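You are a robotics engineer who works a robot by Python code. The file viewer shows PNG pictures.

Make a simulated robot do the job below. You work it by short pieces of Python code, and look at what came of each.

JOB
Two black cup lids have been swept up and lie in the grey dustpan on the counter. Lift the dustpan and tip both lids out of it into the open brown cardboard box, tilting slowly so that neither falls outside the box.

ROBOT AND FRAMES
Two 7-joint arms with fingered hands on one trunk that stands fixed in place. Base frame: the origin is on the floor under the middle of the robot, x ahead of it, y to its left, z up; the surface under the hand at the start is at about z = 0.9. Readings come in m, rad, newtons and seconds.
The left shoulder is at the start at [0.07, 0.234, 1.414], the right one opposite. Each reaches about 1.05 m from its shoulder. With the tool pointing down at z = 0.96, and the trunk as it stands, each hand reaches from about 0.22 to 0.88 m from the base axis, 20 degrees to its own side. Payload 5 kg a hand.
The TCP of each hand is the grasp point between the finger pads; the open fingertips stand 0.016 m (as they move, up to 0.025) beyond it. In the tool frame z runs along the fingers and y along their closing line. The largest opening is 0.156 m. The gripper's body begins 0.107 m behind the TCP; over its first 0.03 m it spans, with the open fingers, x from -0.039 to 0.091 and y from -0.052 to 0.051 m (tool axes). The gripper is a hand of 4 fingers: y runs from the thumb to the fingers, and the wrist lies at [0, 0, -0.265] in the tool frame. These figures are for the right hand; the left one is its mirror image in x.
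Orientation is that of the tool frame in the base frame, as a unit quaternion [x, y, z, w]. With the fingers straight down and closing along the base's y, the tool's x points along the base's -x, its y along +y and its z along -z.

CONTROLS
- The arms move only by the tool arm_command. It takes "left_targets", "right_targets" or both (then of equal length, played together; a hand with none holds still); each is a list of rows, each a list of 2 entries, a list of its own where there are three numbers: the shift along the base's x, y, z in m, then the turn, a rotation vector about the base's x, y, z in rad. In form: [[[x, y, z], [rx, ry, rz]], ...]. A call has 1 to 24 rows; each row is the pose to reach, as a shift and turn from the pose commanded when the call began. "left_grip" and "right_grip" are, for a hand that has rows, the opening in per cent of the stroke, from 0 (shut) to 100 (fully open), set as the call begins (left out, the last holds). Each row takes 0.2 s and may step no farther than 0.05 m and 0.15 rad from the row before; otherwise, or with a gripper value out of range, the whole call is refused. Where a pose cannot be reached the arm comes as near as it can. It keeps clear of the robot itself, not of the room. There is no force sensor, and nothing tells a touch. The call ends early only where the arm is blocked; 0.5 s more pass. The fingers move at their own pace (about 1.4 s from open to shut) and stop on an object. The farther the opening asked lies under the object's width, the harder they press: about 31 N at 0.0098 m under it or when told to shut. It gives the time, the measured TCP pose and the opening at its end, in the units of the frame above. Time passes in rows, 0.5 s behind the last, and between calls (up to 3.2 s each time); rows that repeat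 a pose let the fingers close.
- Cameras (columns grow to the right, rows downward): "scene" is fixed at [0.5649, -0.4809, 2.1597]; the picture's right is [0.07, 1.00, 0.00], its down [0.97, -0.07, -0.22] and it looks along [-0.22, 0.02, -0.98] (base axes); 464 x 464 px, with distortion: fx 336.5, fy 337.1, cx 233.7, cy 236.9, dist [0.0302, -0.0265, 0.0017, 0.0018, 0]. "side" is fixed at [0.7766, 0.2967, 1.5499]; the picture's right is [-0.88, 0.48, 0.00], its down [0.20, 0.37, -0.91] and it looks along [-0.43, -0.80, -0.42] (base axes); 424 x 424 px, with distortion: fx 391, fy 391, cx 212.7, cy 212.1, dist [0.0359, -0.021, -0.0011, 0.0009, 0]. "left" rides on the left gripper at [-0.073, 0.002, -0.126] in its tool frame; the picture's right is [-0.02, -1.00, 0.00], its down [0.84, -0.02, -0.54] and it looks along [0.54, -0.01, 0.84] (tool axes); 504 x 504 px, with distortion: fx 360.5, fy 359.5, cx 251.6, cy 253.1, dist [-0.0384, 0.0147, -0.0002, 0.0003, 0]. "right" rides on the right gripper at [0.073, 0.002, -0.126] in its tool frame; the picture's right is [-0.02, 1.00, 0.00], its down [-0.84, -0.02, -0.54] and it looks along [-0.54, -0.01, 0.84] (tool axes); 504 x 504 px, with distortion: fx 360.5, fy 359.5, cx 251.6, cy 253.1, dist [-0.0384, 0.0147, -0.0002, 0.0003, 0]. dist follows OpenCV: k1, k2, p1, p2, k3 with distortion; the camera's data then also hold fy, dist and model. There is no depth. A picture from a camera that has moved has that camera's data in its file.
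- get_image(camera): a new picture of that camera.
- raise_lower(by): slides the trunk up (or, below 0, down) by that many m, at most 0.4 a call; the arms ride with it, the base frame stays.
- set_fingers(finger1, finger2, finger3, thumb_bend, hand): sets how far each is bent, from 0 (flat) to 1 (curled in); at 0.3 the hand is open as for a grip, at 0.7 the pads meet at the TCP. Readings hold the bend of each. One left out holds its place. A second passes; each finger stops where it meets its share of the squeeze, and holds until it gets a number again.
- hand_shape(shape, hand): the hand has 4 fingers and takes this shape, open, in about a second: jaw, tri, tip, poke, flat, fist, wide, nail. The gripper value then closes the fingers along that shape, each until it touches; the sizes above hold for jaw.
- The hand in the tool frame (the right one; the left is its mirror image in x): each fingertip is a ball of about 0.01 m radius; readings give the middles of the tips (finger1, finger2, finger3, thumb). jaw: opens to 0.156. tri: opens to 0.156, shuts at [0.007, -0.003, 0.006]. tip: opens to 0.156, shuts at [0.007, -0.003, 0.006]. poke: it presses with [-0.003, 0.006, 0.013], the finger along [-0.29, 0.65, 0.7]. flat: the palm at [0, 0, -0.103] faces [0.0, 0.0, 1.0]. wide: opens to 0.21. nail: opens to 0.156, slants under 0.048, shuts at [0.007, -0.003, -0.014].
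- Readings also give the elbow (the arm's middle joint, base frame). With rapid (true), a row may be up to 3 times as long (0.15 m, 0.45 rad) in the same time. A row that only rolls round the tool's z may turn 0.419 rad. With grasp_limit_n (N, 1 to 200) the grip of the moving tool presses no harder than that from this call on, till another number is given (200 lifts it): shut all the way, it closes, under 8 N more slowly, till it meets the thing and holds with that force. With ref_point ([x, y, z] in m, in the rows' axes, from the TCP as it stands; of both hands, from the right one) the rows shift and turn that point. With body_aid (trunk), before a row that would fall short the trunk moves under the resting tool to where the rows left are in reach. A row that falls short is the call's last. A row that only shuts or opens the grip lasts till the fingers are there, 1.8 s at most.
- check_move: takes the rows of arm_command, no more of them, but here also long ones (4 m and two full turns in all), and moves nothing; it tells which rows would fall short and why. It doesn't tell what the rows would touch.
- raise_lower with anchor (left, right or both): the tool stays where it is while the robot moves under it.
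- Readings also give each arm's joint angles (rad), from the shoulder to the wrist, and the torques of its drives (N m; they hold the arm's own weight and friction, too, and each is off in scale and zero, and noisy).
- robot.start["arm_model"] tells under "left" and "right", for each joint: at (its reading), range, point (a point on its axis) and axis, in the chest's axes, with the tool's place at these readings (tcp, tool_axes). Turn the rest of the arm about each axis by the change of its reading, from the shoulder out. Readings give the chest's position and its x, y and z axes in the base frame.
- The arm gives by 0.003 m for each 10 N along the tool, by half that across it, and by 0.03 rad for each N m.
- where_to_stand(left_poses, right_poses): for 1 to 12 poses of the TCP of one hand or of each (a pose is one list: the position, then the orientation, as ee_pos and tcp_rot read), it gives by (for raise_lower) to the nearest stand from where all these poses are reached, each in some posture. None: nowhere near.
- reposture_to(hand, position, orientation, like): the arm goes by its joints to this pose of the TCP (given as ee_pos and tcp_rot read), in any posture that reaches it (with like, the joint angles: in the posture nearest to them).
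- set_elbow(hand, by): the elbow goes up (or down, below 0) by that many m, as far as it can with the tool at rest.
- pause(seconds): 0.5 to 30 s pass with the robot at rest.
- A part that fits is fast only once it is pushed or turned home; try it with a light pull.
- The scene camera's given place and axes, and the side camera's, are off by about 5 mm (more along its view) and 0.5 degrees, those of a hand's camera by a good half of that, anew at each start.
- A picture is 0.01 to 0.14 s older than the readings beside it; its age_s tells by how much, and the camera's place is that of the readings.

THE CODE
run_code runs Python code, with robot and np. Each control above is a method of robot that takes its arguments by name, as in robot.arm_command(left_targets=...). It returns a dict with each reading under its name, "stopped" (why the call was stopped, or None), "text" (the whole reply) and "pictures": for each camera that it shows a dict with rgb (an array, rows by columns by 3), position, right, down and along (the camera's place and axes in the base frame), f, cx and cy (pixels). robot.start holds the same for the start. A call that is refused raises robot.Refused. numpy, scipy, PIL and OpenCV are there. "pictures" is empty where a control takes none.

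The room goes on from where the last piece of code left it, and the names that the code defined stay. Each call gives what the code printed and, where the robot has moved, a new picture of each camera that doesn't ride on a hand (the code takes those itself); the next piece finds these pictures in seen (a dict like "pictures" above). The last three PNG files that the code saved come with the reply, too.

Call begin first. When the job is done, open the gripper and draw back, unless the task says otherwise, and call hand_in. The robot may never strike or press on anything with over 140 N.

Request:
begin()

```text
The code runs in /workdir/runs/start0.
clock: 0.0
left_ee_pos: [0.5256, -0.1009, 1.4509]
left_tcp_rot: [-0.001, 1.0, 0.0, -0.001]
left_finger_gap: 0.1557
left_shape: jaw
left_bend: [0.3, 0.3, 0.3, 0.3]
left_fingertips: [[-0.0224, 0.0882, 0.0053], [0.0226, 0.0875, 0.0059], [0.022, -0.0878, 0.0058], [-0.0222, -0.0875, 0.0063]]
left_joint angles: [2.349, 0.194, -1.916, 1.271, -0.803, 1.667, -0.593]
left_joint torques: [23.1, 6.63, 10.49, -8.82, 1.28, -0.05, 0.13]
left_elbow: [0.3292, 0.2702, 1.6506]
right_ee_pos: [0.3763, -0.4873, 1.3981]
right_tcp_rot: [-0.001, 1.0, 0.0, 0.0]
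right_finger_gap: 0.156
right_shape: jaw
right_bend: [0.3, 0.3, 0.3, 0.3]
right_fingertips: [[0.0226, 0.0868, 0.0059], [-0.022, 0.0878, 0.0052], [-0.0216, -0.0872, 0.0061], [0.0223, -0.087, 0.0054]]
right_joint angles: [0.695, 2.253, -0.482, 1.901, -0.981, 1.689, 1.545]
right_joint torques: [5.07, 10.54, 15.55, -5.63, 1.01, 0.01, 0.07]
right_elbow: [-0.0408, -0.5174, 1.5938]
trunk travel left (down, up): [-0.8, 0.14]
chest position: [0.0, -0.0002, 1.4146]
chest axes: [[1.0, 0.0002, -0.0001], [-0.0002, 1.0, 0.0002], [0.0001, -0.0002, 1.0]]
at 0 s; pictures: scene, side
```

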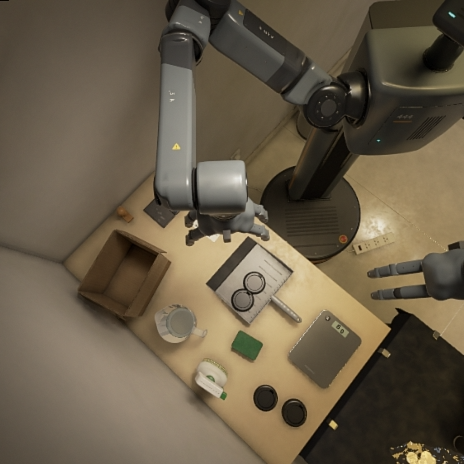

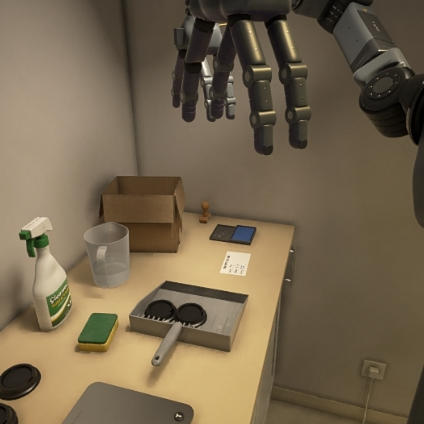

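```python
import cv2, json
from PIL import Image
print(robot.start.keys())
for k,v in robot.start['pictures'].items():
    print(k,{a:b for a,b in v.items() if a!='rgb'})
print(robot.start['arm_model'])
def save(rgb,name,crop=None,s=3):
    im=Image.fromarray(np.array(rgb,dtype=np.uint8))
    if crop: im=im.crop(crop)
    im=im.resize((int(im.width*s),int(im.height*s)),Image.BICUBIC); im.save(name)
P0=robot.start['pictures']
save(P0['scene']['rgb'],'a.png',(60,180,400,464),3)
save(P0['side']['rgb'],'b.png',(0,150,320,424),3)
r=robot.get_image(camera='right'); R0=r['pictures']['right']
l=robot.get_image(camera='left'); L0=l['pictures']['left']
print({a:b for a,b in R0.items() if a!='rgb'})
save(np.hstack([R0['rgb'],L0['rgb']]),'c.png',None,1.6)
```

```text
dict_keys(['stopped', 'text', 'clock', 'left_ee_pos', 'left_tcp_rot', 'left_finger_gap', 'left_shape', 'left_bend', 'left_fingertips', 'left_joint angles', 'left_joint torques', 'left_elbow', 'right_ee_pos', 'right_tcp_rot', 'right_finger_gap', 'right_shape', 'right_bend', 'right_fingertips', 'right_joint angles', 'right_joint torques', 'right_elbow', 'trunk travel left (down, up)', 'chest position', 'chest axes', 'pictures', 'arm_model'])
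scene {'position': array([ 0.5649, -0.4809,  2.1597]), 'right': array([0.0696, 0.9976, 0.    ]), 'down': array([ 0.9736, -0.068 , -0.2179]), 'along': array([-0.2174,  0.0152, -0.976 ]), 'f': 336.5, 'cx': 233.7, 'cy': 236.9, 'fy': 337.1, 'dist': array([ 0.0302, -0.0265,  0.0017,  0.0018,  0.    ]), 'model': 'radial', 'age_s': 0.044}
right {'position': array([ 0.3039, -0.4844,  1.5239]), 'right': array([ 2.370e-02,  9.997e-01, -4.000e-04]), 'down': array([ 0.8388, -0.0198,  0.5442]), 'along': array([ 0.5439, -0.0132, -0.839 ]), 'f': 360.5, 'cx': 251.6, 'cy': 253.1, 'fy': 359.5, 'dist': array([-0.0384,  0.0147, -0.0002,  0.0003,  0.    ]), 'model': 'radial', 'age_s': 0.022}
left {'position': array([ 0.599 , -0.0985,  1.5756]), 'right': array([ 2.530e-02, -9.997e-01,  1.000e-04]), 'down': array([-0.8379, -0.0212,  0.5454]), 'along': array([-0.5453, -0.0139, -0.8382]), 'f': 360.5, 'cx': 251.6, 'cy': 253.1, 'fy': 359.5, 'dist': array([-0.0384,  0.0147, -0.0002,  0.0003,  0.    ]), 'model': 'radial', 'age_s': 0.029}
side {'position': array([0.7766, 0.2967, 1.5499]), 'right': array([-0.8785,  0.4777,  0.    ]), 'down': array([ 0.2029,  0.3731, -0.9053]), 'along': array([-0.4325, -0.7953, -0.4247]), 'f': 391.0, 'cx': 212.7, 'cy': 212.1, 'fy': 391.0, 'dist': array([ 0.0359, -0.021 , -0.0011,  0.0009,  0.    ]), 'model': 'radial', 'age_s': 0.097}
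{'left': {'at': [2.34939, 0.19391, -1.91585, 1.26973, -0.80198, 1.66644, -0.59324], 'range': [[-1.15192, 2.96706], [-0.40143, 2.56563], [-2.56563, 2.56563], [0.03491, 2.51327], [-2.86234, 2.86234], [-2.00713, 2.00713], [-3.00197, 3.00197]], 'point': [[0.0698, 0.1573, 0.0001], [0.0698, 0.2339, 0.0], [0.1435, 0.2542, 0.0727], [0.3273, 0.2714, 0.2385], [0.421, 0.1749, 0.2742], [0.5249, -0.1001, 0.3019], [0.5249, -0.1002, 0.2469]], 'axis': [[0.0, -1.0, 0.0002], [-0.7024, 0.0002, 0.7118], [-0.6984, -0.1928, -0.6892], [0.6146, 0.3318, -0.7157], [-0.5572, 0.8248, -0.0962], [0.8286, 0.5598, -0.0003], [-0.0002, 0.0008, 1.0]], 'slides': [False, False, False, False, False, False, False], 'tcp': [0.525, -0.1003, 0.0373], 'tool_axes': [[-1.0, -0.001, -0.0002], [-0.001, 1.0, -0.0008], [0.0002, -0.0008, -1.0]]}, 'right': {'at': [0.69482, 2.25322, -0.48223, 1.89997, -0.98122, 1.6893, 1.54392], 'range': [[-1.15192, 2.96706], [-0.40143, 2.56563], [-2.56563, 2.56563], [0.03491, 2.51327], [-2.86234, 2.86234], [-2.00713, 2.00713], [-3.00197, 3.00197]], 'point': [[0.0698, -0.1567, 0.0001], [0.0698, -0.2333, 0.0001], [0.0273, -0.3151, 0.0512], [-0.0422, -0.5155, 0.18], [0.0892, -0.5462, 0.2142], [0.3762, -0.4859, 0.2482], [0.3762, -0.4859, 0.1932]], 'axis': [[0.0, -1.0, 0.0002], [-0.768, -0.0001, -0.6404], [-0.4039, -0.7759, 0.4846], [-0.084, 0.5589, 0.8249], [0.9926, -0.0259, 0.1187], [0.0261, 0.9997, -0.0006], [0.0004, -0.0006, -1.0]], 'slides': [False, False, False, False, False, False, False], 'tcp': [0.3763, -0.486, -0.0164], 'tool_axes': [[-1.0, -0.0008, -0.0004], [-0.0008, 1.0, -0.0006], [0.0004, -0.0006, -1.0]]}}
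{'position': array([ 0.3039, -0.4844,  1.5239]), 'right': array([ 2.370e-02,  9.997e-01, -4.000e-04]), 'down': array([ 0.8388, -0.0198,  0.5442]), 'along': array([ 0.5439, -0.0132, -0.839 ]), 'f': 360.5, 'cx': 251.6, 'cy': 253.1, 'fy': 359.5, 'dist': array([-0.0384,  0.0147, -0.0002,  0.0003,  0.    ]), 'model': 'radial', 'age_s': 0.022}
at 0 s; pictures: a.png, b.png, c.png
```

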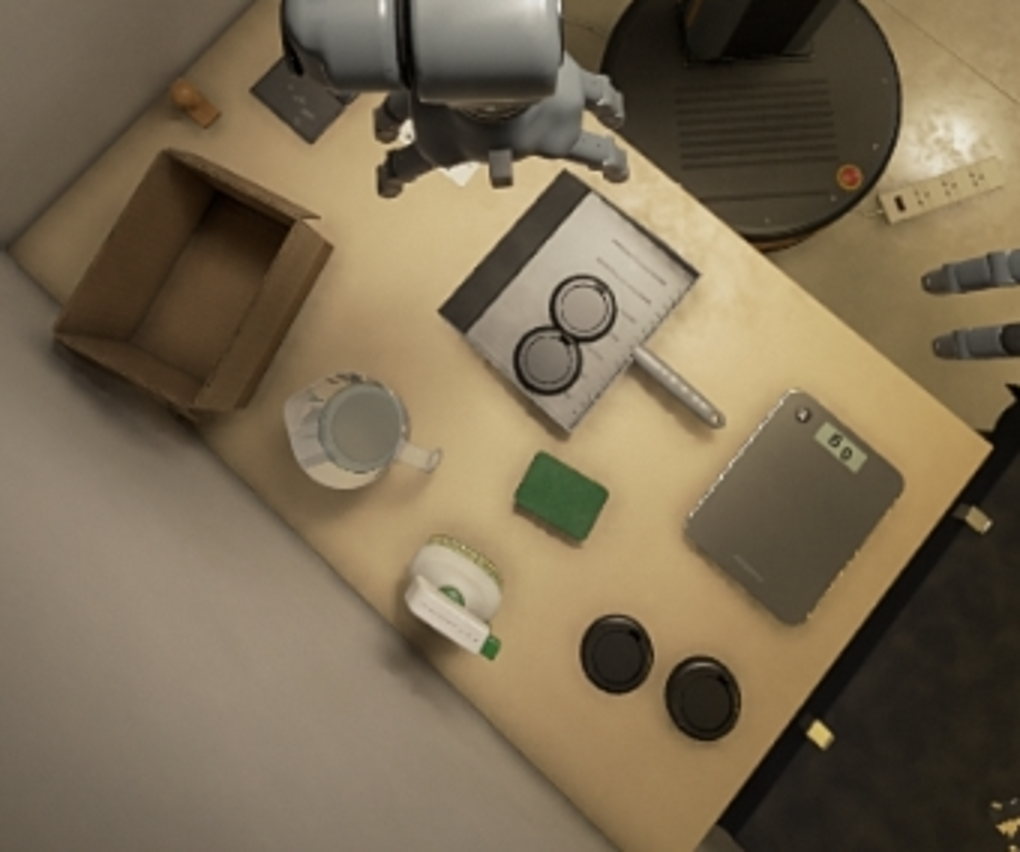

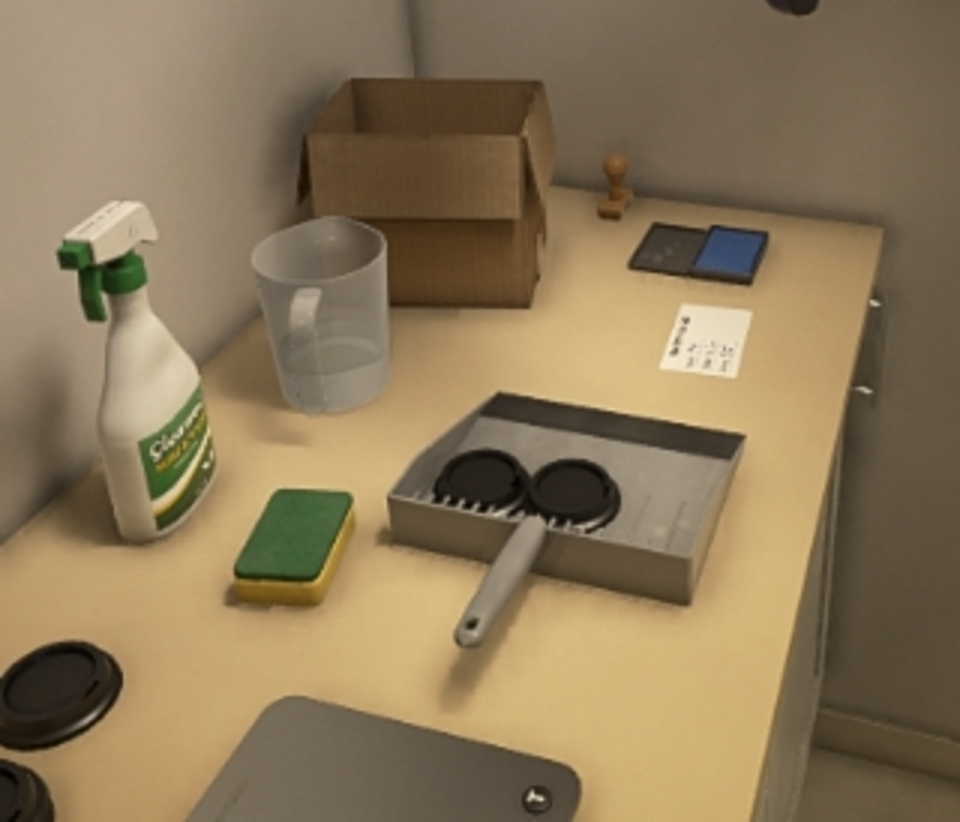

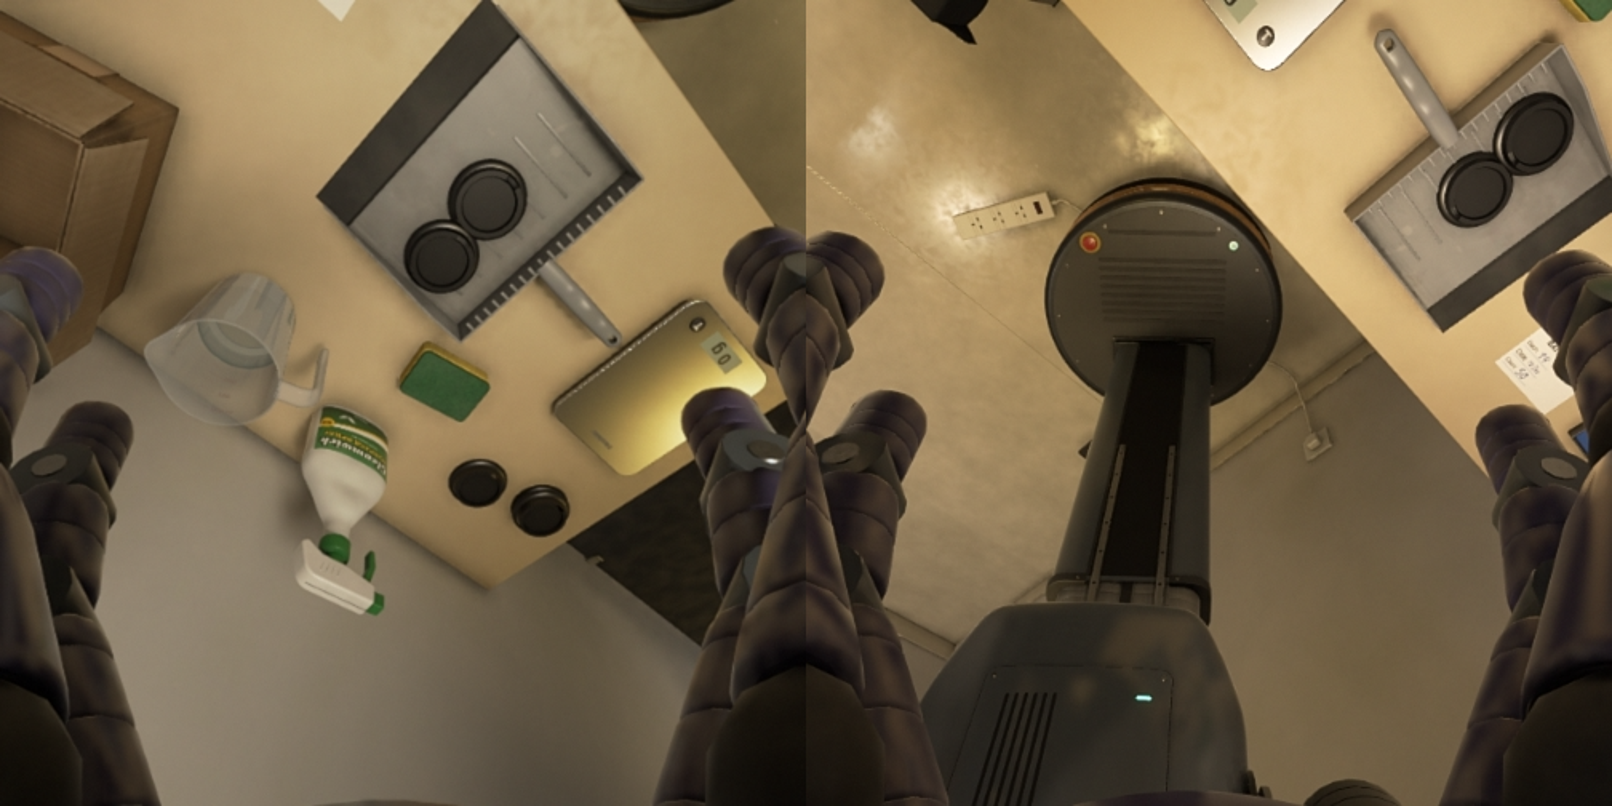

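```python
def ray(c,u,v):
    K=np.array([[c['f'],0,c['cx']],[0,c.get('fy',c['f']),c['cy']],[0,0,1.]])
    p=cv2.undistortPoints(np.array([[[u,v]]],float),K,np.array(c['dist'],float))[0,0]
    d=p[0]*np.array(c['right'])+p[1]*np.array(c['down'])+np.array(c['along'])
    return np.array(c['position'],float),d/np.linalg.norm(d)
def proj(c,P):
    P=np.atleast_2d(np.array(P,float))-c['position']
    R=np.array([c['right'],c['down'],c['along']])
    K=np.array([[c['f'],0,c['cx']],[0,c.get('fy',c['f']),c['cy']],[0,0,1.]])
    return cv2.projectPoints(P@R.T,np.zeros(3),np.zeros(3),K,np.array(c['dist'],float))[0][:,0]
def tri(obs):
    A=np.zeros((3,3));b=np.zeros(3);rs=[]
    for c,u,v in obs:
        o,d=ray(c,u,v);M=np.eye(3)-np.outer(d,d);A+=M;b+=M@o;rs.append((o,M))
    p=np.linalg.solve(A,b)
    return p,[round(float(np.linalg.norm(M@(p-o))),4) for o,M in rs]
def onz(c,u,v,z):
    o,d=ray(c,u,v);return o+d*(z-o[2])/d[2]
S=lambda u,v:(P0['scene'],60+u/3-.5,180+v/3-.5)
D=lambda u,v:(P0['side'],u/3-.5,150+v/3-.5)
Rr=lambda u,v:(R0,u/1.6-.5,v/1.6-.5)
Ll=lambda u,v:(L0,(u-806.4)/1.6-.5,v/1.6-.5)
np.set_printoptions(precision=4,suppress=True)
pts={
'lipL(far)':[S(439,312),D(498,392),Rr(317,196)],
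'lipR(near)':[S(565,169),D(746,435),Ll(1443,332)],
'backtop far':[S(568,435),D(388,497),Rr(461,340),Ll(1559,41)],
'backtop near':[S(701,274),D(693,560),Rr(643,179),Ll(1344,211)],
'hole':[S(715,418),D(471,624),Rr(613,339),Ll(1386,41)],
'handle root':[S(638,351),D(535,520),Rr(545,267),Ll(1452,143)],
'lid1':[S(583,308),D(572,490),Rr(488,198),Ll(1474,188)],
'lid2':[S(547,360),D(482,478),Rr(441,256),Ll(1533,132)],
'box A':[S(166,149),D(542,81)],
'box B':[S(54,330),D(351,78)],
'box C':[S(193,409),D(307,134)],
'box D':[S(299,221),D(520,136),Rr(80,141)],
'box Dbot':[D(530,307),Rr(179,107)],
'counter corner':[S(990,449),],
}
for k,o in pts.items():
    if len(o)>1: print(k,*tri(o))
for k,o in dict(c1=S(990,449),c2=S(6,248),c3=S(700,852),c4=S(620,852),c5=S(760,250),c6=S(250,5),scale1=S(795,388),scale2=S(685,525),scale3=S(905,485)).items(): print(k,onz(*o,0.9))
```

```text
lipL(far) [ 0.45   -0.579   0.8995] [0.0042, 0.0036, 0.006]
lipR(near) [ 0.2853 -0.407   0.9066] [0.0003, 0.0008, 0.001]
backtop far [ 0.6035 -0.4295  0.9415] [0.0062, 0.005, 0.0083, 0.0029]
backtop near [ 0.4326 -0.2547  0.9412] [0.0017, 0.0075, 0.0074, 0.0108]
hole [ 0.5974 -0.2619  0.9577] [0.0041, 0.0048, 0.0074, 0.0034]
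handle root [ 0.515  -0.3438  0.951 ] [0.0054, 0.0029, 0.0062, 0.0005]
lid1 [ 0.4579 -0.4006  0.91  ] [0.0043, 0.0067, 0.01, 0.0065]
lid2 [ 0.5179 -0.4489  0.9106] [0.0037, 0.0071, 0.0094, 0.0066]
box A [ 0.2775 -0.8474  1.0992] [0.0015, 0.0015]
box B [ 0.4623 -0.9615  1.098 ] [0.0013, 0.0013]
box C [ 0.5504 -0.8167  1.0995] [0.0008, 0.0008]
box D [ 0.3625 -0.7077  1.0987] [0.0031, 0.0034, 0.005]
box Dbot [ 0.3591 -0.707   0.9007] [0.0045, 0.0045]
c1 [0.66   0.0717 0.9   ]
c2 [ 0.3355 -1.1138  0.9   ]
c3 [ 1.0607 -0.3206  0.9   ]
c4 [ 1.0548 -0.4085  0.9   ]
c5 [ 0.4044 -0.1715  0.9   ]
c6 [ 0.0327 -0.8063  0.9   ]
scale1 [ 0.5746 -0.1501  0.9   ]
scale2 [ 0.7221 -0.3001  0.9   ]
scale3 [ 0.6943 -0.0353  0.9   ]
at 0 s; pictures: none, as the robot has not moved
```

```python
from scipy.spatial.transform import Rotation as Rot, Slerp
st=robot.start
cmd={h:[np.array(st[h+'_ee_pos'],float),Rot.from_quat(st[h+'_tcp_rot'])] for h in('left','right')}
last=st
def toolR(yawx_deg,pitch_deg=0,roll_deg=0):
    # tool x heading yawx, z down; pitch>0: tool x dips down; roll about the (pitched) tool x
    a=np.radians(yawx_deg);x=np.array([np.cos(a),np.sin(a),0]);z=np.array([0,0,-1.]);y=np.cross(z,x)
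    return Rot.from_matrix(np.c_[x,y,z])*Rot.from_rotvec([0,-np.radians(pitch_deg),0])*Rot.from_rotvec([np.radians(roll_deg),0,0])
print(toolR(225,30).as_matrix())
def rows_to(h,poses):
    p0,R0_=cmd[h]
    return [[list(map(float,np.array(p)-p0)),list(map(float,(R*R0_.inv()).as_rotvec()))] for p,R in poses]
def chk(h,poses):
    r=robot.check_move(**{h+'_targets':rows_to(h,poses)});print(r['text']);return r
g=np.array([0.55,-0.31,0.95])
chk('right',[(g+[0,0,.25],toolR(225)),(g,toolR(225)),(g+[0,0,.25],toolR(225)),([0.54,-0.58,1.2],toolR(239)),([0.51,-0.61,1.30],toolR(239,30)),([0.47,-0.66,1.36],toolR(239,50))])
print(robot.where_to_stand(right_poses=[list(g)+list(toolR(225).as_quat()),[0.47,-0.66,1.36]+list(toolR(239,50).as_quat())])['text'])
```

```text
[[-0.6124 -0.7071  0.3536]
 [-0.6124  0.7071  0.3536]
 [-0.5     0.     -0.866 ]]
every row is in reach
right fingertips at the last pose, as now bent (base frame): [[0.391, -0.622, 1.339], [0.405, -0.598, 1.373], [0.554, -0.688, 1.372], [0.54, -0.712, 1.339]]
by: 0.1
at 0 s; pictures: scene, side
```

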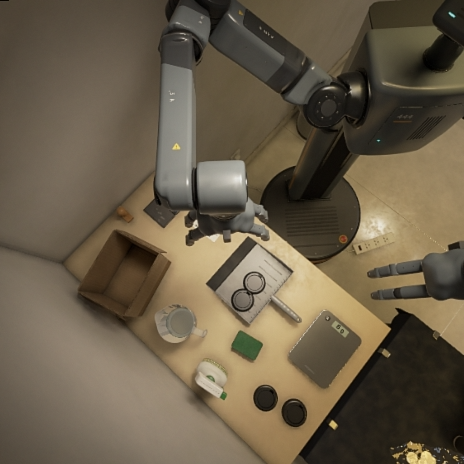

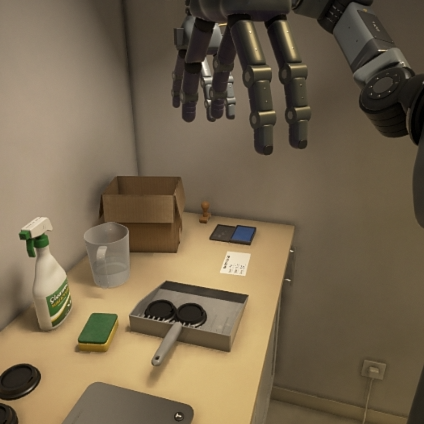

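```python
def show(r,h='right'):
    global last
    last=r
    R=Rot.from_quat(r[h+'_tcp_rot'])
    print('stop',r['stopped'],'t',r['clock'],'pos',r[h+'_ee_pos'],'err',np.array(r[h+'_ee_pos'])-cmd[h][0],'roterr',(R*cmd[h][1].inv()).as_rotvec(),'gap',r[h+'_finger_gap'])
    print('  q',r[h+'_joint angles'],'elbow',r[h+'_elbow'],'chest',r['chest position'])
def play(h,poses,**kw):
    r=None
    for i in range(0,len(poses),24):
        ch=poses[i:i+24]
        r=robot.arm_command(**{h+'_targets':rows_to(h,ch)},**kw)
        cmd[h]=[np.array(ch[-1][0],float),ch[-1][1]]
        show(r,h)
        if r['stopped']:
            print(r['text']);cmd[h]=[np.array(r[h+'_ee_pos']),Rot.from_quat(r[h+'_tcp_rot'])];break
    return r
def interp(p0,Ra,p1,Rb,dp=0.03,dr=0.1,ease=True):
    p0=np.array(p0,float);p1=np.array(p1,float)
    rv=(Rb*Ra.inv()).as_rotvec()
    n=max(np.linalg.norm(p1-p0)/dp,np.linalg.norm(rv)/dr,1)
    n=int(np.ceil(n*(1.5 if ease else 1)))
    t=np.arange(1,n+1)/n
    if ease:t=t*t*(3-2*t)
    return [(p0+(p1-p0)*s,Rot.from_rotvec(rv*s)*Ra) for s in t]
def go(h,p,R=None,dp=0.035,dr=0.12,ease=True,**kw):
    if R is None:R=cmd[h][1]
    return play(h,interp(cmd[h][0],cmd[h][1],p,R,dp,dr,ease),**kw)
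def pic(c): return robot.get_image(camera=c)['pictures'][c]
go('left',[0.42,0.16,1.40])
go('right',[0.47,-0.39,1.25],toolR(225))
R1=pic('right');save(R1['rgb'],'a.png',None,2)
```

```text
stop None t 3.1 pos [0.4186, 0.1594, 1.4001] err [-0.0014 -0.0006  0.0001] roterr [-0.    -0.    -0.002] gap 0.1557
  q [2.501, 1.019, -1.984, 2.004, -0.988, 1.744, -0.635] elbow [0.2057, 0.5188, 1.5755] chest [-0.0002, 0.0004, 1.4138]
stop None t 5.5 pos [0.4707, -0.3884, 1.2489] err [ 0.0007  0.0016 -0.0011] roterr [ 0.0022  0.0052 -0.0032] gap 0.156
  q [0.148, 1.894, -0.08, 1.963, -1.243, 1.52, 1.136] elbow [0.0838, -0.5723, 1.5255] chest [0.0001, 0.0006, 1.4137]
at 6 s; pictures: scene, side, a.png
```

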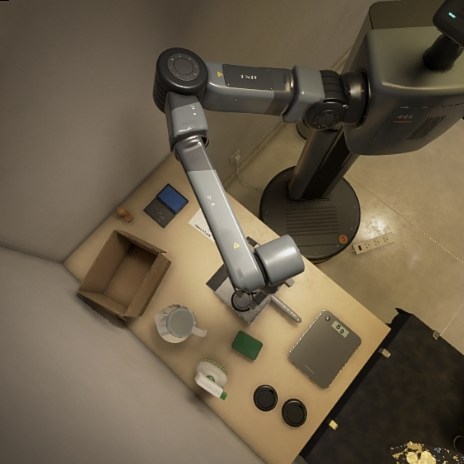

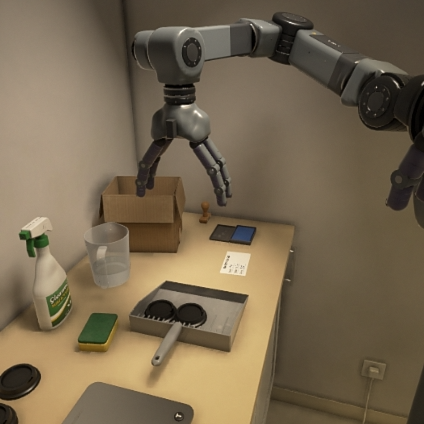

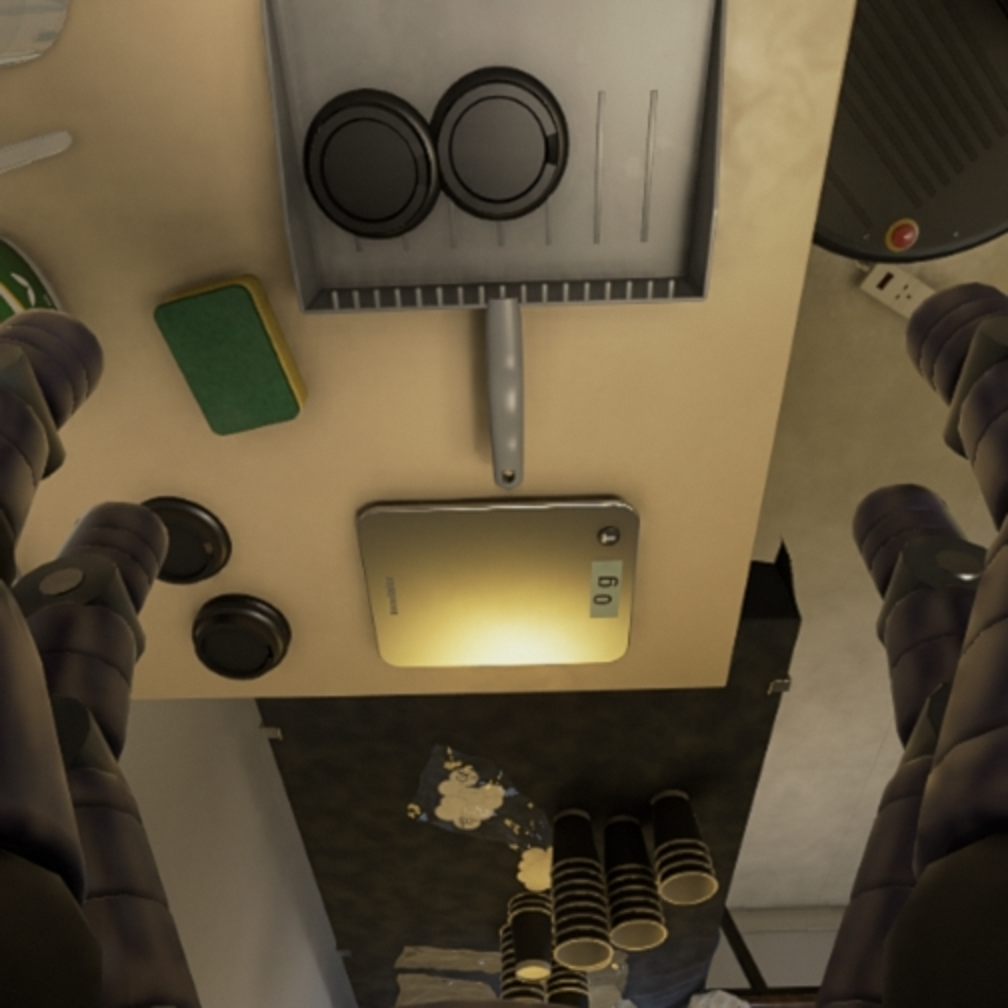

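```python
n=np.array([-1,-1,0])/2**.5; lat=np.array([1,-1,0])/2**.5
c0=np.array([0.525,-0.335,1.09])
go('right',c0+0.06*lat); R2=pic('right')
go('right',c0-0.08*lat); R3=pic('right')
r=go('right',c0,right_grip=15); r=robot.pause(seconds=0.8); print(r['right_fingertips'],r['right_bend'],r['right_finger_gap'])
R4=pic('right'); Sd=pic('side')
save(R2['rgb'],'a.png',None,2);save(R3['rgb'],'b.png',None,2);save(Sd['rgb'],'c.png',(100,130,280,380),4)
```

```text
stop None t 7.8 pos [0.5672, -0.376, 1.0897] err [-0.0002  0.0014 -0.0003] roterr [ 0.0029  0.0034 -0.0032] gap 0.156
  q [-0.684, 2.136, 0.281, 1.705, -1.154, 1.075, 1.089] elbow [0.2206, -0.5259, 1.5458] chest [-0.0001, 0.0006, 1.4138]
stop None t 9.5 pos [0.4698, -0.2778, 1.0889] err [ 0.0014  0.0006 -0.0011] roterr [ 0.      0.     -0.0032] gap 0.156
  q [-0.536, 2.14, 0.223, 2.073, -1.283, 1.025, 1.429] elbow [0.1957, -0.5272, 1.5648] chest [0.0, 0.0005, 1.4143]
stop None t 10.7 pos [0.5245, -0.3345, 1.0891] err [-0.0005  0.0005 -0.0009] roterr [ 0.0029  0.0034 -0.004 ] gap 0.0956
  q [-0.607, 2.124, 0.244, 1.873, -1.215, 1.054, 1.23] elbow [0.2023, -0.5254, 1.5539] chest [-0.0001, 0.0006, 1.4143]
[[0.0213, 0.0239, 0.0066], [-0.0218, 0.0244, 0.0068], [-0.0214, -0.0244, 0.0068], [0.0219, -0.0293, 0.0067]] [0.62, 0.62, 0.62, 0.6] 0.033
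at 12 s; pictures: scene, side, a.png, b.png, c.png
```

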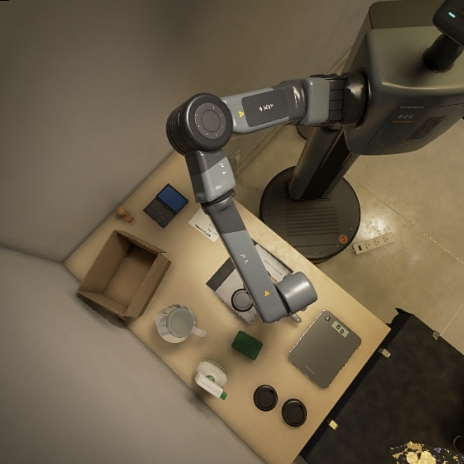

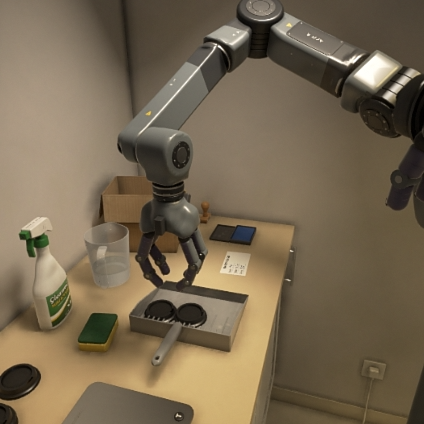

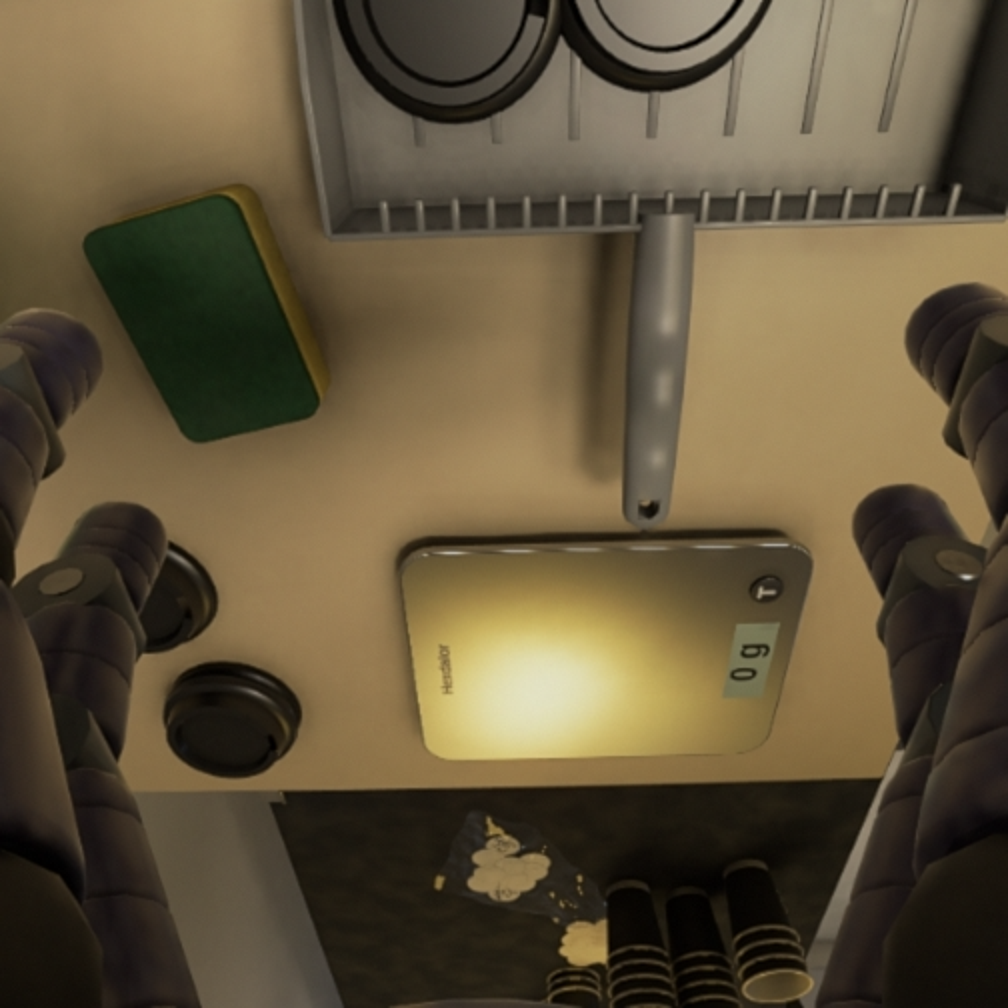

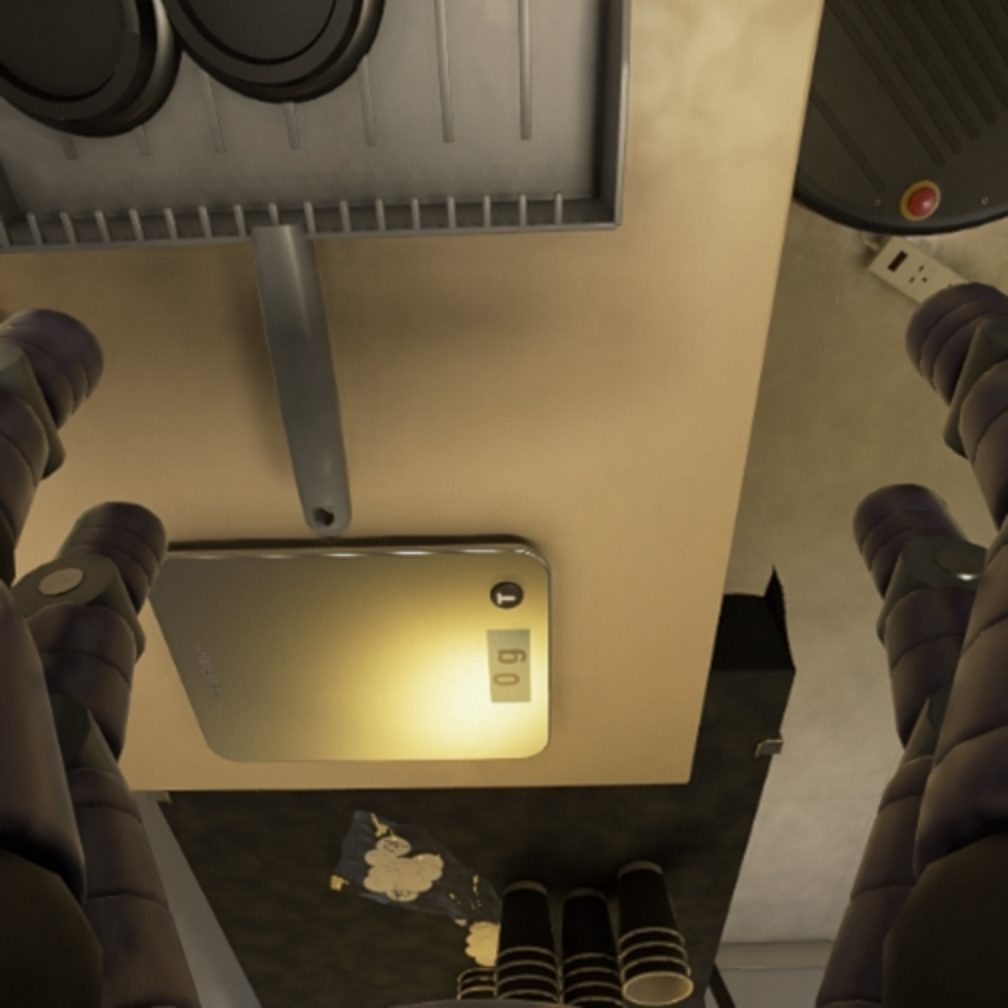

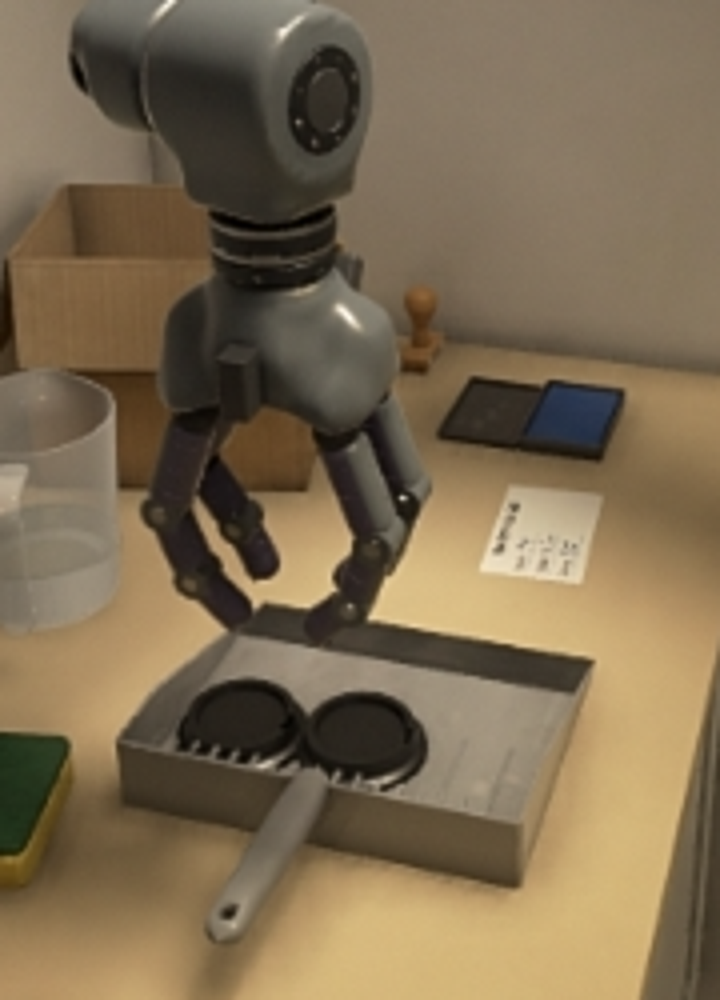

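```python
from scipy.optimize import least_squares
H=lambda c,u,v:(c,u/2-.5,v/2-.5)
obs={
'hole':[H(R1,508,475),H(R2,648,508),H(R3,323,515),S(715,418),D(471,624),Rr(613,339),Ll(1386,41)],
'root':[H(R1,503,299),H(R2,668,214),H(R3,277,226),S(638,351),D(535,520),Rr(545,267),Ll(1452,143)],
'bfar':[H(R1,301,312),H(R2,329,239),S(568,435),D(388,497),Rr(461,340),Ll(1559,41)],
'bnear':[H(R1,706,299),H(R3,621,226),S(701,274),D(693,560),Rr(643,179),Ll(1344,211)],
'T':[H(R1,608,536),H(R2,766,589),H(R3,507,595),S(803,414),D(537,799),Rr(698,325),Ll(1265,36)],
'cc':[H(R1,726,686),H(R3,689,782),S(990,449)],
'red':[H(R1,902,235),H(R3,921,201),S(849,177),Ll(1090,242)],
'lipF':[S(439,312),D(498,392),Rr(317,196)],
'lipN':[S(565,169),D(746,435),Ll(1443,332)],
'lid1':[H(R1,497,148),S(583,308),D(572,490),Rr(488,198),Ll(1474,188)],
'lid2':[H(R1,367,171),S(547,360),D(482,478),Rr(441,256),Ll(1533,132)],
'A':[S(166,149),D(542,81)],'B':[S(54,330),D(351,78)],'C':[S(193,409),D(307,134)],
'D':[S(299,221),D(520,136),Rr(80,141)],'Dbot':[D(530,307),Rr(179,107)],
'rib':[H(R1,645,241),H(R2,884,131),H(R3,526,138)],
}
def camid(c):
    if c is P0['scene'] or c['f']==336.5:return 0
    if c['f']==391:return 1
    return 3 if c.get('_left') else 2
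L0['_left']=True
def corr(c,x):
    i=camid(c);d=x[6*i:6*i+6]
    M=np.c_[c['right'],c['down'],c['along']];M2=M@Rot.from_rotvec(d[3:]).as_matrix()
    o=dict(c);o['position']=np.array(c['position'])+M@d[:3];o['right'],o['down'],o['along']=M2.T
    return o
def ba(obs):
    keys=list(obs)
    x0=np.r_[np.zeros(24),np.concatenate([tri(obs[k])[0] for k in keys])]
    sig=np.r_[[.005,.005,.008,.009,.009,.009]*2,[.003,.003,.004,.005,.005,.005]*2]
    def res(x):
        r=[x[:24]/sig]
        for j,k in enumerate(keys):
            for c,u,v in obs[k]: r.append((proj(corr(c,x),x[24+3*j:27+3*j])[0]-[u,v])/0.7)
        return np.concatenate(r)
    s=least_squares(res,x0,loss='soft_l1')
    print(s.x[:24].reshape(4,6),'rms',np.sqrt(np.mean(s.fun[24:]**2))*.7)
    return s.x[:24],{k:s.x[24+3*j:27+3*j] for j,k in enumerate(keys)}
XC,PT=ba(obs)
for k,p in PT.items():print(k,p, 'n,lat',round((p-PT['root'])@n,4),round((p-PT['root'])@lat,4))
for nm,c,pp in (('R2',R2,[(636,300),(690,300),(627,400),(684,400),(623,480),(675,480)]),('R1',R1,[(486,340),(522,340),(488,400),(523,400)])):
    q=[onz(corr(c,XC),u/2-.5,v/2-.5,0.948) for u,v in pp]
    print(nm,[(round((a-PT['root'])@n,4),round((a-PT['root'])@lat,4)) for a in q])
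save(R4['rgb'],'a.png',None,2)
```

```text
[[ 0.     -0.0006  0.0024  0.0009 -0.0028 -0.009 ]
 [ 0.0007  0.0004 -0.0034 -0.0054  0.0003 -0.0019]
 [ 0.0027  0.0018  0.0046 -0.0064 -0.0047  0.    ]
 [ 0.0004  0.0014 -0.0002 -0.0003  0.0002  0.001 ]] rms 0.7199793725483948
hole [ 0.5981 -0.2622  0.9553] n,lat -0.1178 0.0003
root [ 0.5146 -0.3453  0.9459] n,lat 0.0 0.0
bfar [ 0.6047 -0.4282  0.9417] n,lat -0.0051 0.1223
bnear [ 0.4316 -0.2551  0.9405] n,lat -0.0051 -0.1225
T [ 0.6005 -0.1521  0.917 ] n,lat -0.1973 -0.0759
cc [0.6514 0.0745 0.8944] n,lat -0.3936 -0.2002
red [0.1857 0.1667 0.2577] n,lat -0.1295 -0.5946
lipF [ 0.4525 -0.5794  0.8937] n,lat 0.2094 0.1216
lipN [ 0.2793 -0.4117  0.8951] n,lat 0.2133 -0.1194
lid1 [ 0.4596 -0.4006  0.9063] n,lat 0.078 0.0002
lid2 [ 0.5206 -0.4486  0.908 ] n,lat 0.0688 0.0773
A [ 0.2756 -0.8535  1.0887] n,lat 0.5284 0.1903
B [ 0.4629 -0.9665  1.088 ] n,lat 0.4758 0.4026
C [ 0.5511 -0.8196  1.0907] n,lat 0.3096 0.3612
D [ 0.3643 -0.7094  1.0925] n,lat 0.3637 0.1512
Dbot [ 0.3633 -0.7063  0.8943] n,lat 0.3623 0.1482
rib [ 0.4365 -0.2967  0.9038] n,lat 0.0209 -0.0897
R2 [(np.float64(-0.0295), np.float64(0.0099)), (np.float64(-0.0301), np.float64(-0.0102)), (np.float64(-0.0703), np.float64(0.0109)), (np.float64(-0.0709), np.float64(-0.0121)), (np.float64(-0.108), np.float64(0.0103)), (np.float64(-0.1087), np.float64(-0.0122))]
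R1 [(np.float64(-0.0245), np.float64(0.0106)), (np.float64(-0.0252), np.float64(-0.0114)), (np.float64(-0.0647), np.float64(0.0112)), (np.float64(-0.0654), np.float64(-0.0113))]
at 12 s; pictures: a.png
```

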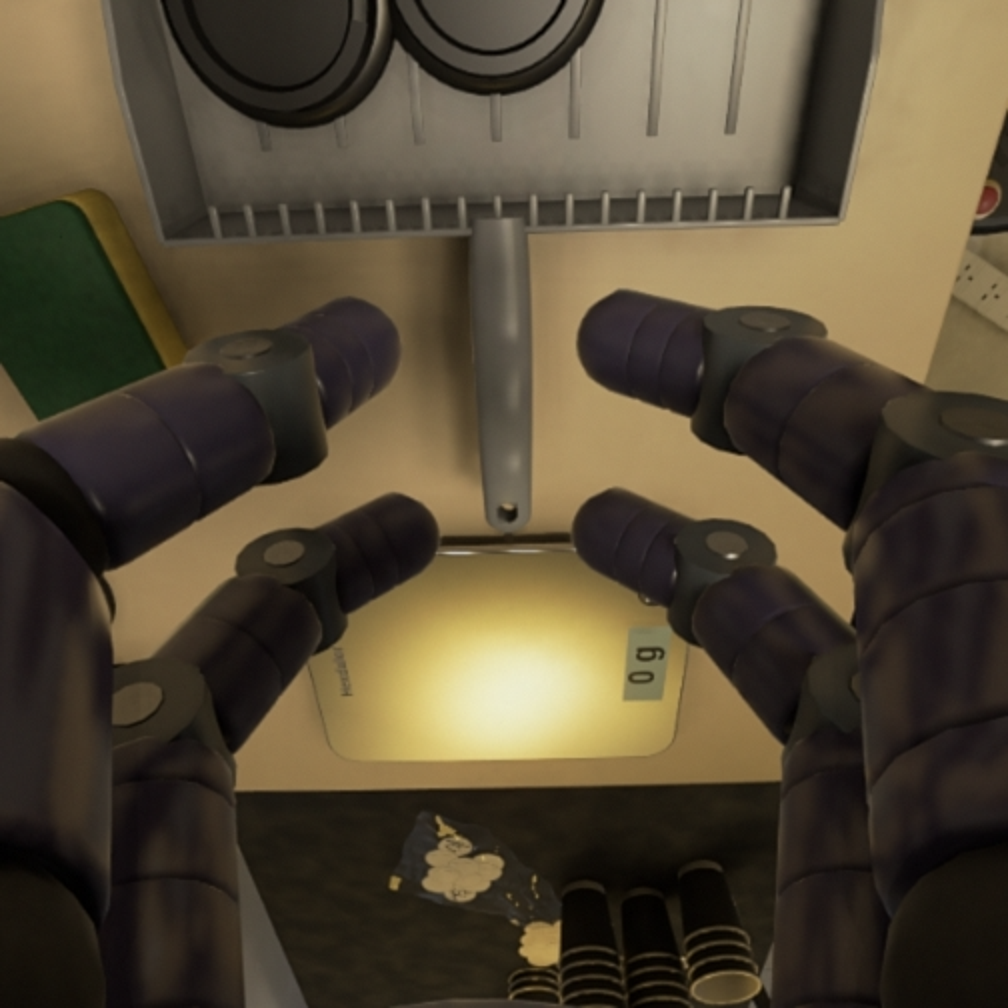

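```python
from PIL import ImageDraw
def overlay(c,pts,name,s=2,crop=None,rad=0.01):
    im=Image.fromarray(np.array(c['rgb'],dtype=np.uint8));im=im.resize((im.width*s,im.height*s),Image.BICUBIC);d=ImageDraw.Draw(im)
    for cc,col in ((c,'red'),(corr(c,XC),'lime')):
        for p in pts:
            u,v=(proj(cc,p)[0]+.5)*s;rr=rad*cc['f']/((p-cc['position'])@cc['along'])*s
            d.ellipse([u-rr,v-rr,u+rr,v+rr],outline=col)
    if crop:im=im.crop([k*s for k in crop])
    im.save(name)
def tips(r,h='right'):
    return np.array(r[h+'_ee_pos'])+Rot.from_quat(r[h+'_tcp_rot']).apply(r[h+'_fingertips'])
r=robot.get_image(camera='right');R4=r['pictures']['right'];print(r['right_fingertips']);T4=tips(r)
R4b=dict(R4);R4b['rgb']=(255*(R4['rgb']/255.)**0.6)
overlay(R4b,T4,'a.png',5,(130,120,370,300))
chk('left',[([0.40,-0.10,1.1],toolR(290,-30)),([0.39,-0.14,1.0],toolR(315,-45))])
```

```text
Traceback (most recent call last):
  File "code7", line 13, in <module>
    r=robot.get_image(camera='right');R4=r['pictures']['right'];print(r['right_fingertips']);T4=tips(r)
                                                                      ~^^^^^^^^^^^^^^^^^^^^
KeyError: 'right_fingertips'
at 12 s; pictures: none, as the robot has not moved
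```

```python
r=robot.pause(seconds=0.5);R4=pic('right');print(r['right_fingertips']);T4=tips(r)
R4b=dict(R4);R4b['rgb']=(255*(R4['rgb']/255.)**0.6)
overlay(R4b,T4,'a.png',5,(130,120,370,300))
chk('left',[([0.40,-0.10,1.1],toolR(290,-30)),([0.39,-0.14,1.0],toolR(315,-45))])
```

```text
[[0.0213, 0.02, 0.0062], [-0.0219, 0.0205, 0.0065], [-0.0227, -0.0205, 0.0061], [0.0225, -0.021, 0.0059]]
every row is in reach
left fingertips at the last pose, as now bent (base frame): [[0.319, -0.194, 0.981], [0.341, -0.216, 1.012], [0.466, -0.092, 1.012], [0.444, -0.07, 0.981]]
at 12 s; pictures: scene, side, a.png
```

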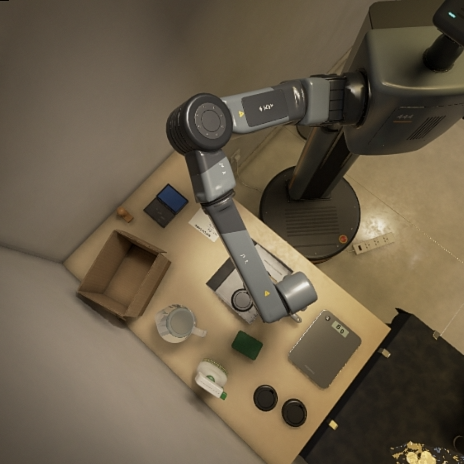

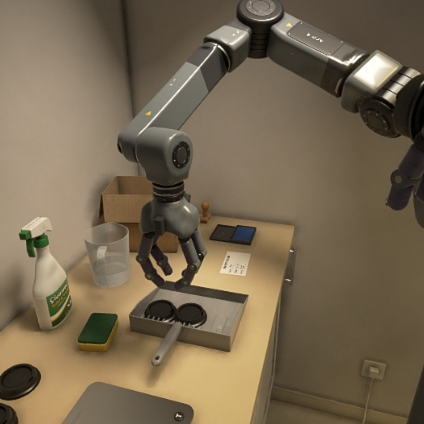

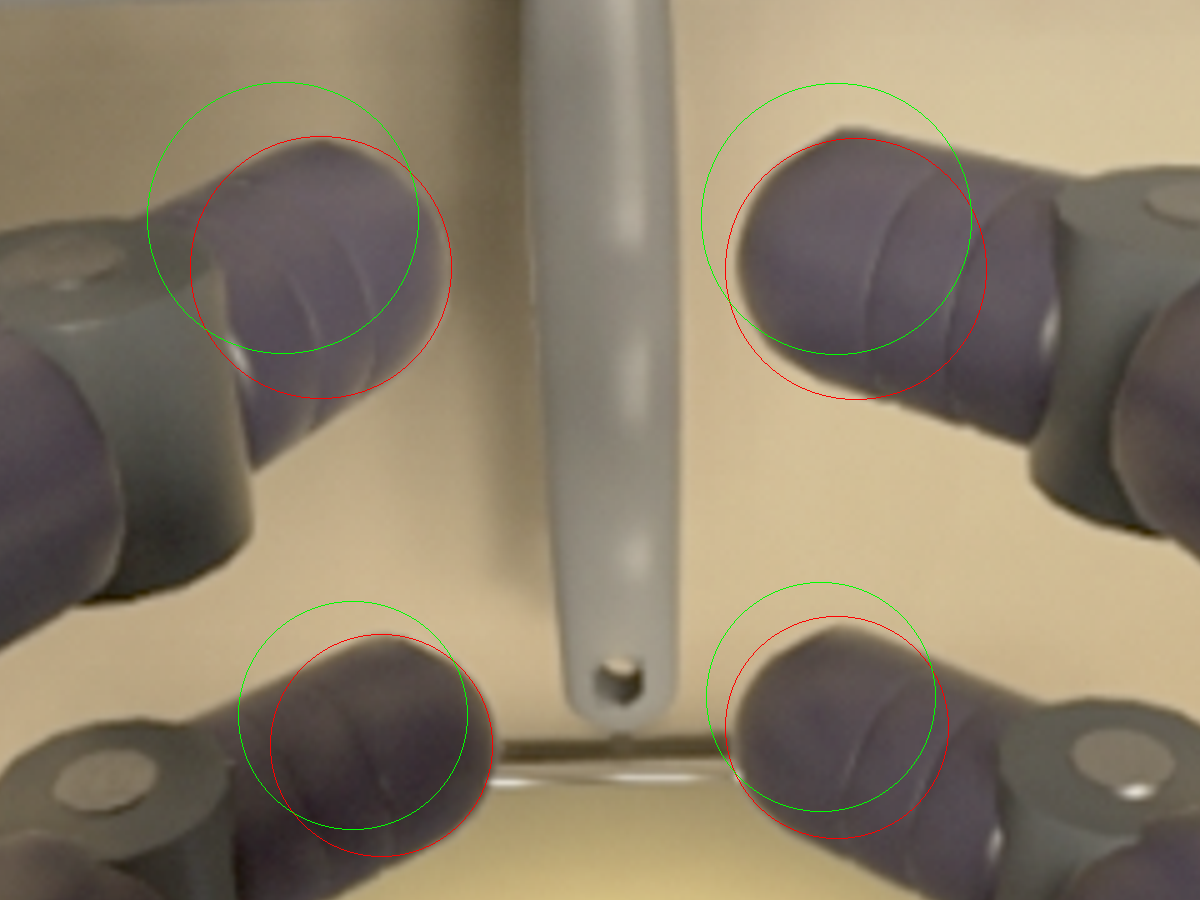

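```python
go('left',[0.42,-0.04,1.15],toolR(280,-25))
go('left',[0.395,-0.135,1.0],toolR(315,-45))
def lpic():
    c=pic('left');c['_left']=True;return c
L1=lpic();save(L1['rgb'],'a.png',None,2)
```

```text
stop None t 17.4 pos [0.4204, -0.0384, 1.1505] err [0.0004 0.0016 0.0005] roterr [ 0.0042  0.0006 -0.0034] gap 0.1557
  q [2.185, 0.731, -2.251, 2.187, -1.22, 0.709, 1.353] elbow [0.3064, 0.4477, 1.5543] chest [0.0005, 0.0004, 1.4129]
stop None t 19.6 pos [0.3946, -0.1344, 1.0013] err [-0.0004  0.0006  0.0013] roterr [0.0057 0.0011 0.0008] gap 0.1557
  q [1.347, 0.522, -1.897, 2.265, -2.777, 1.058, 2.889] elbow [0.3793, 0.3807, 1.332] chest [0.0, -0.0002, 1.4131]
at 20 s; pictures: scene, side, a.png
```

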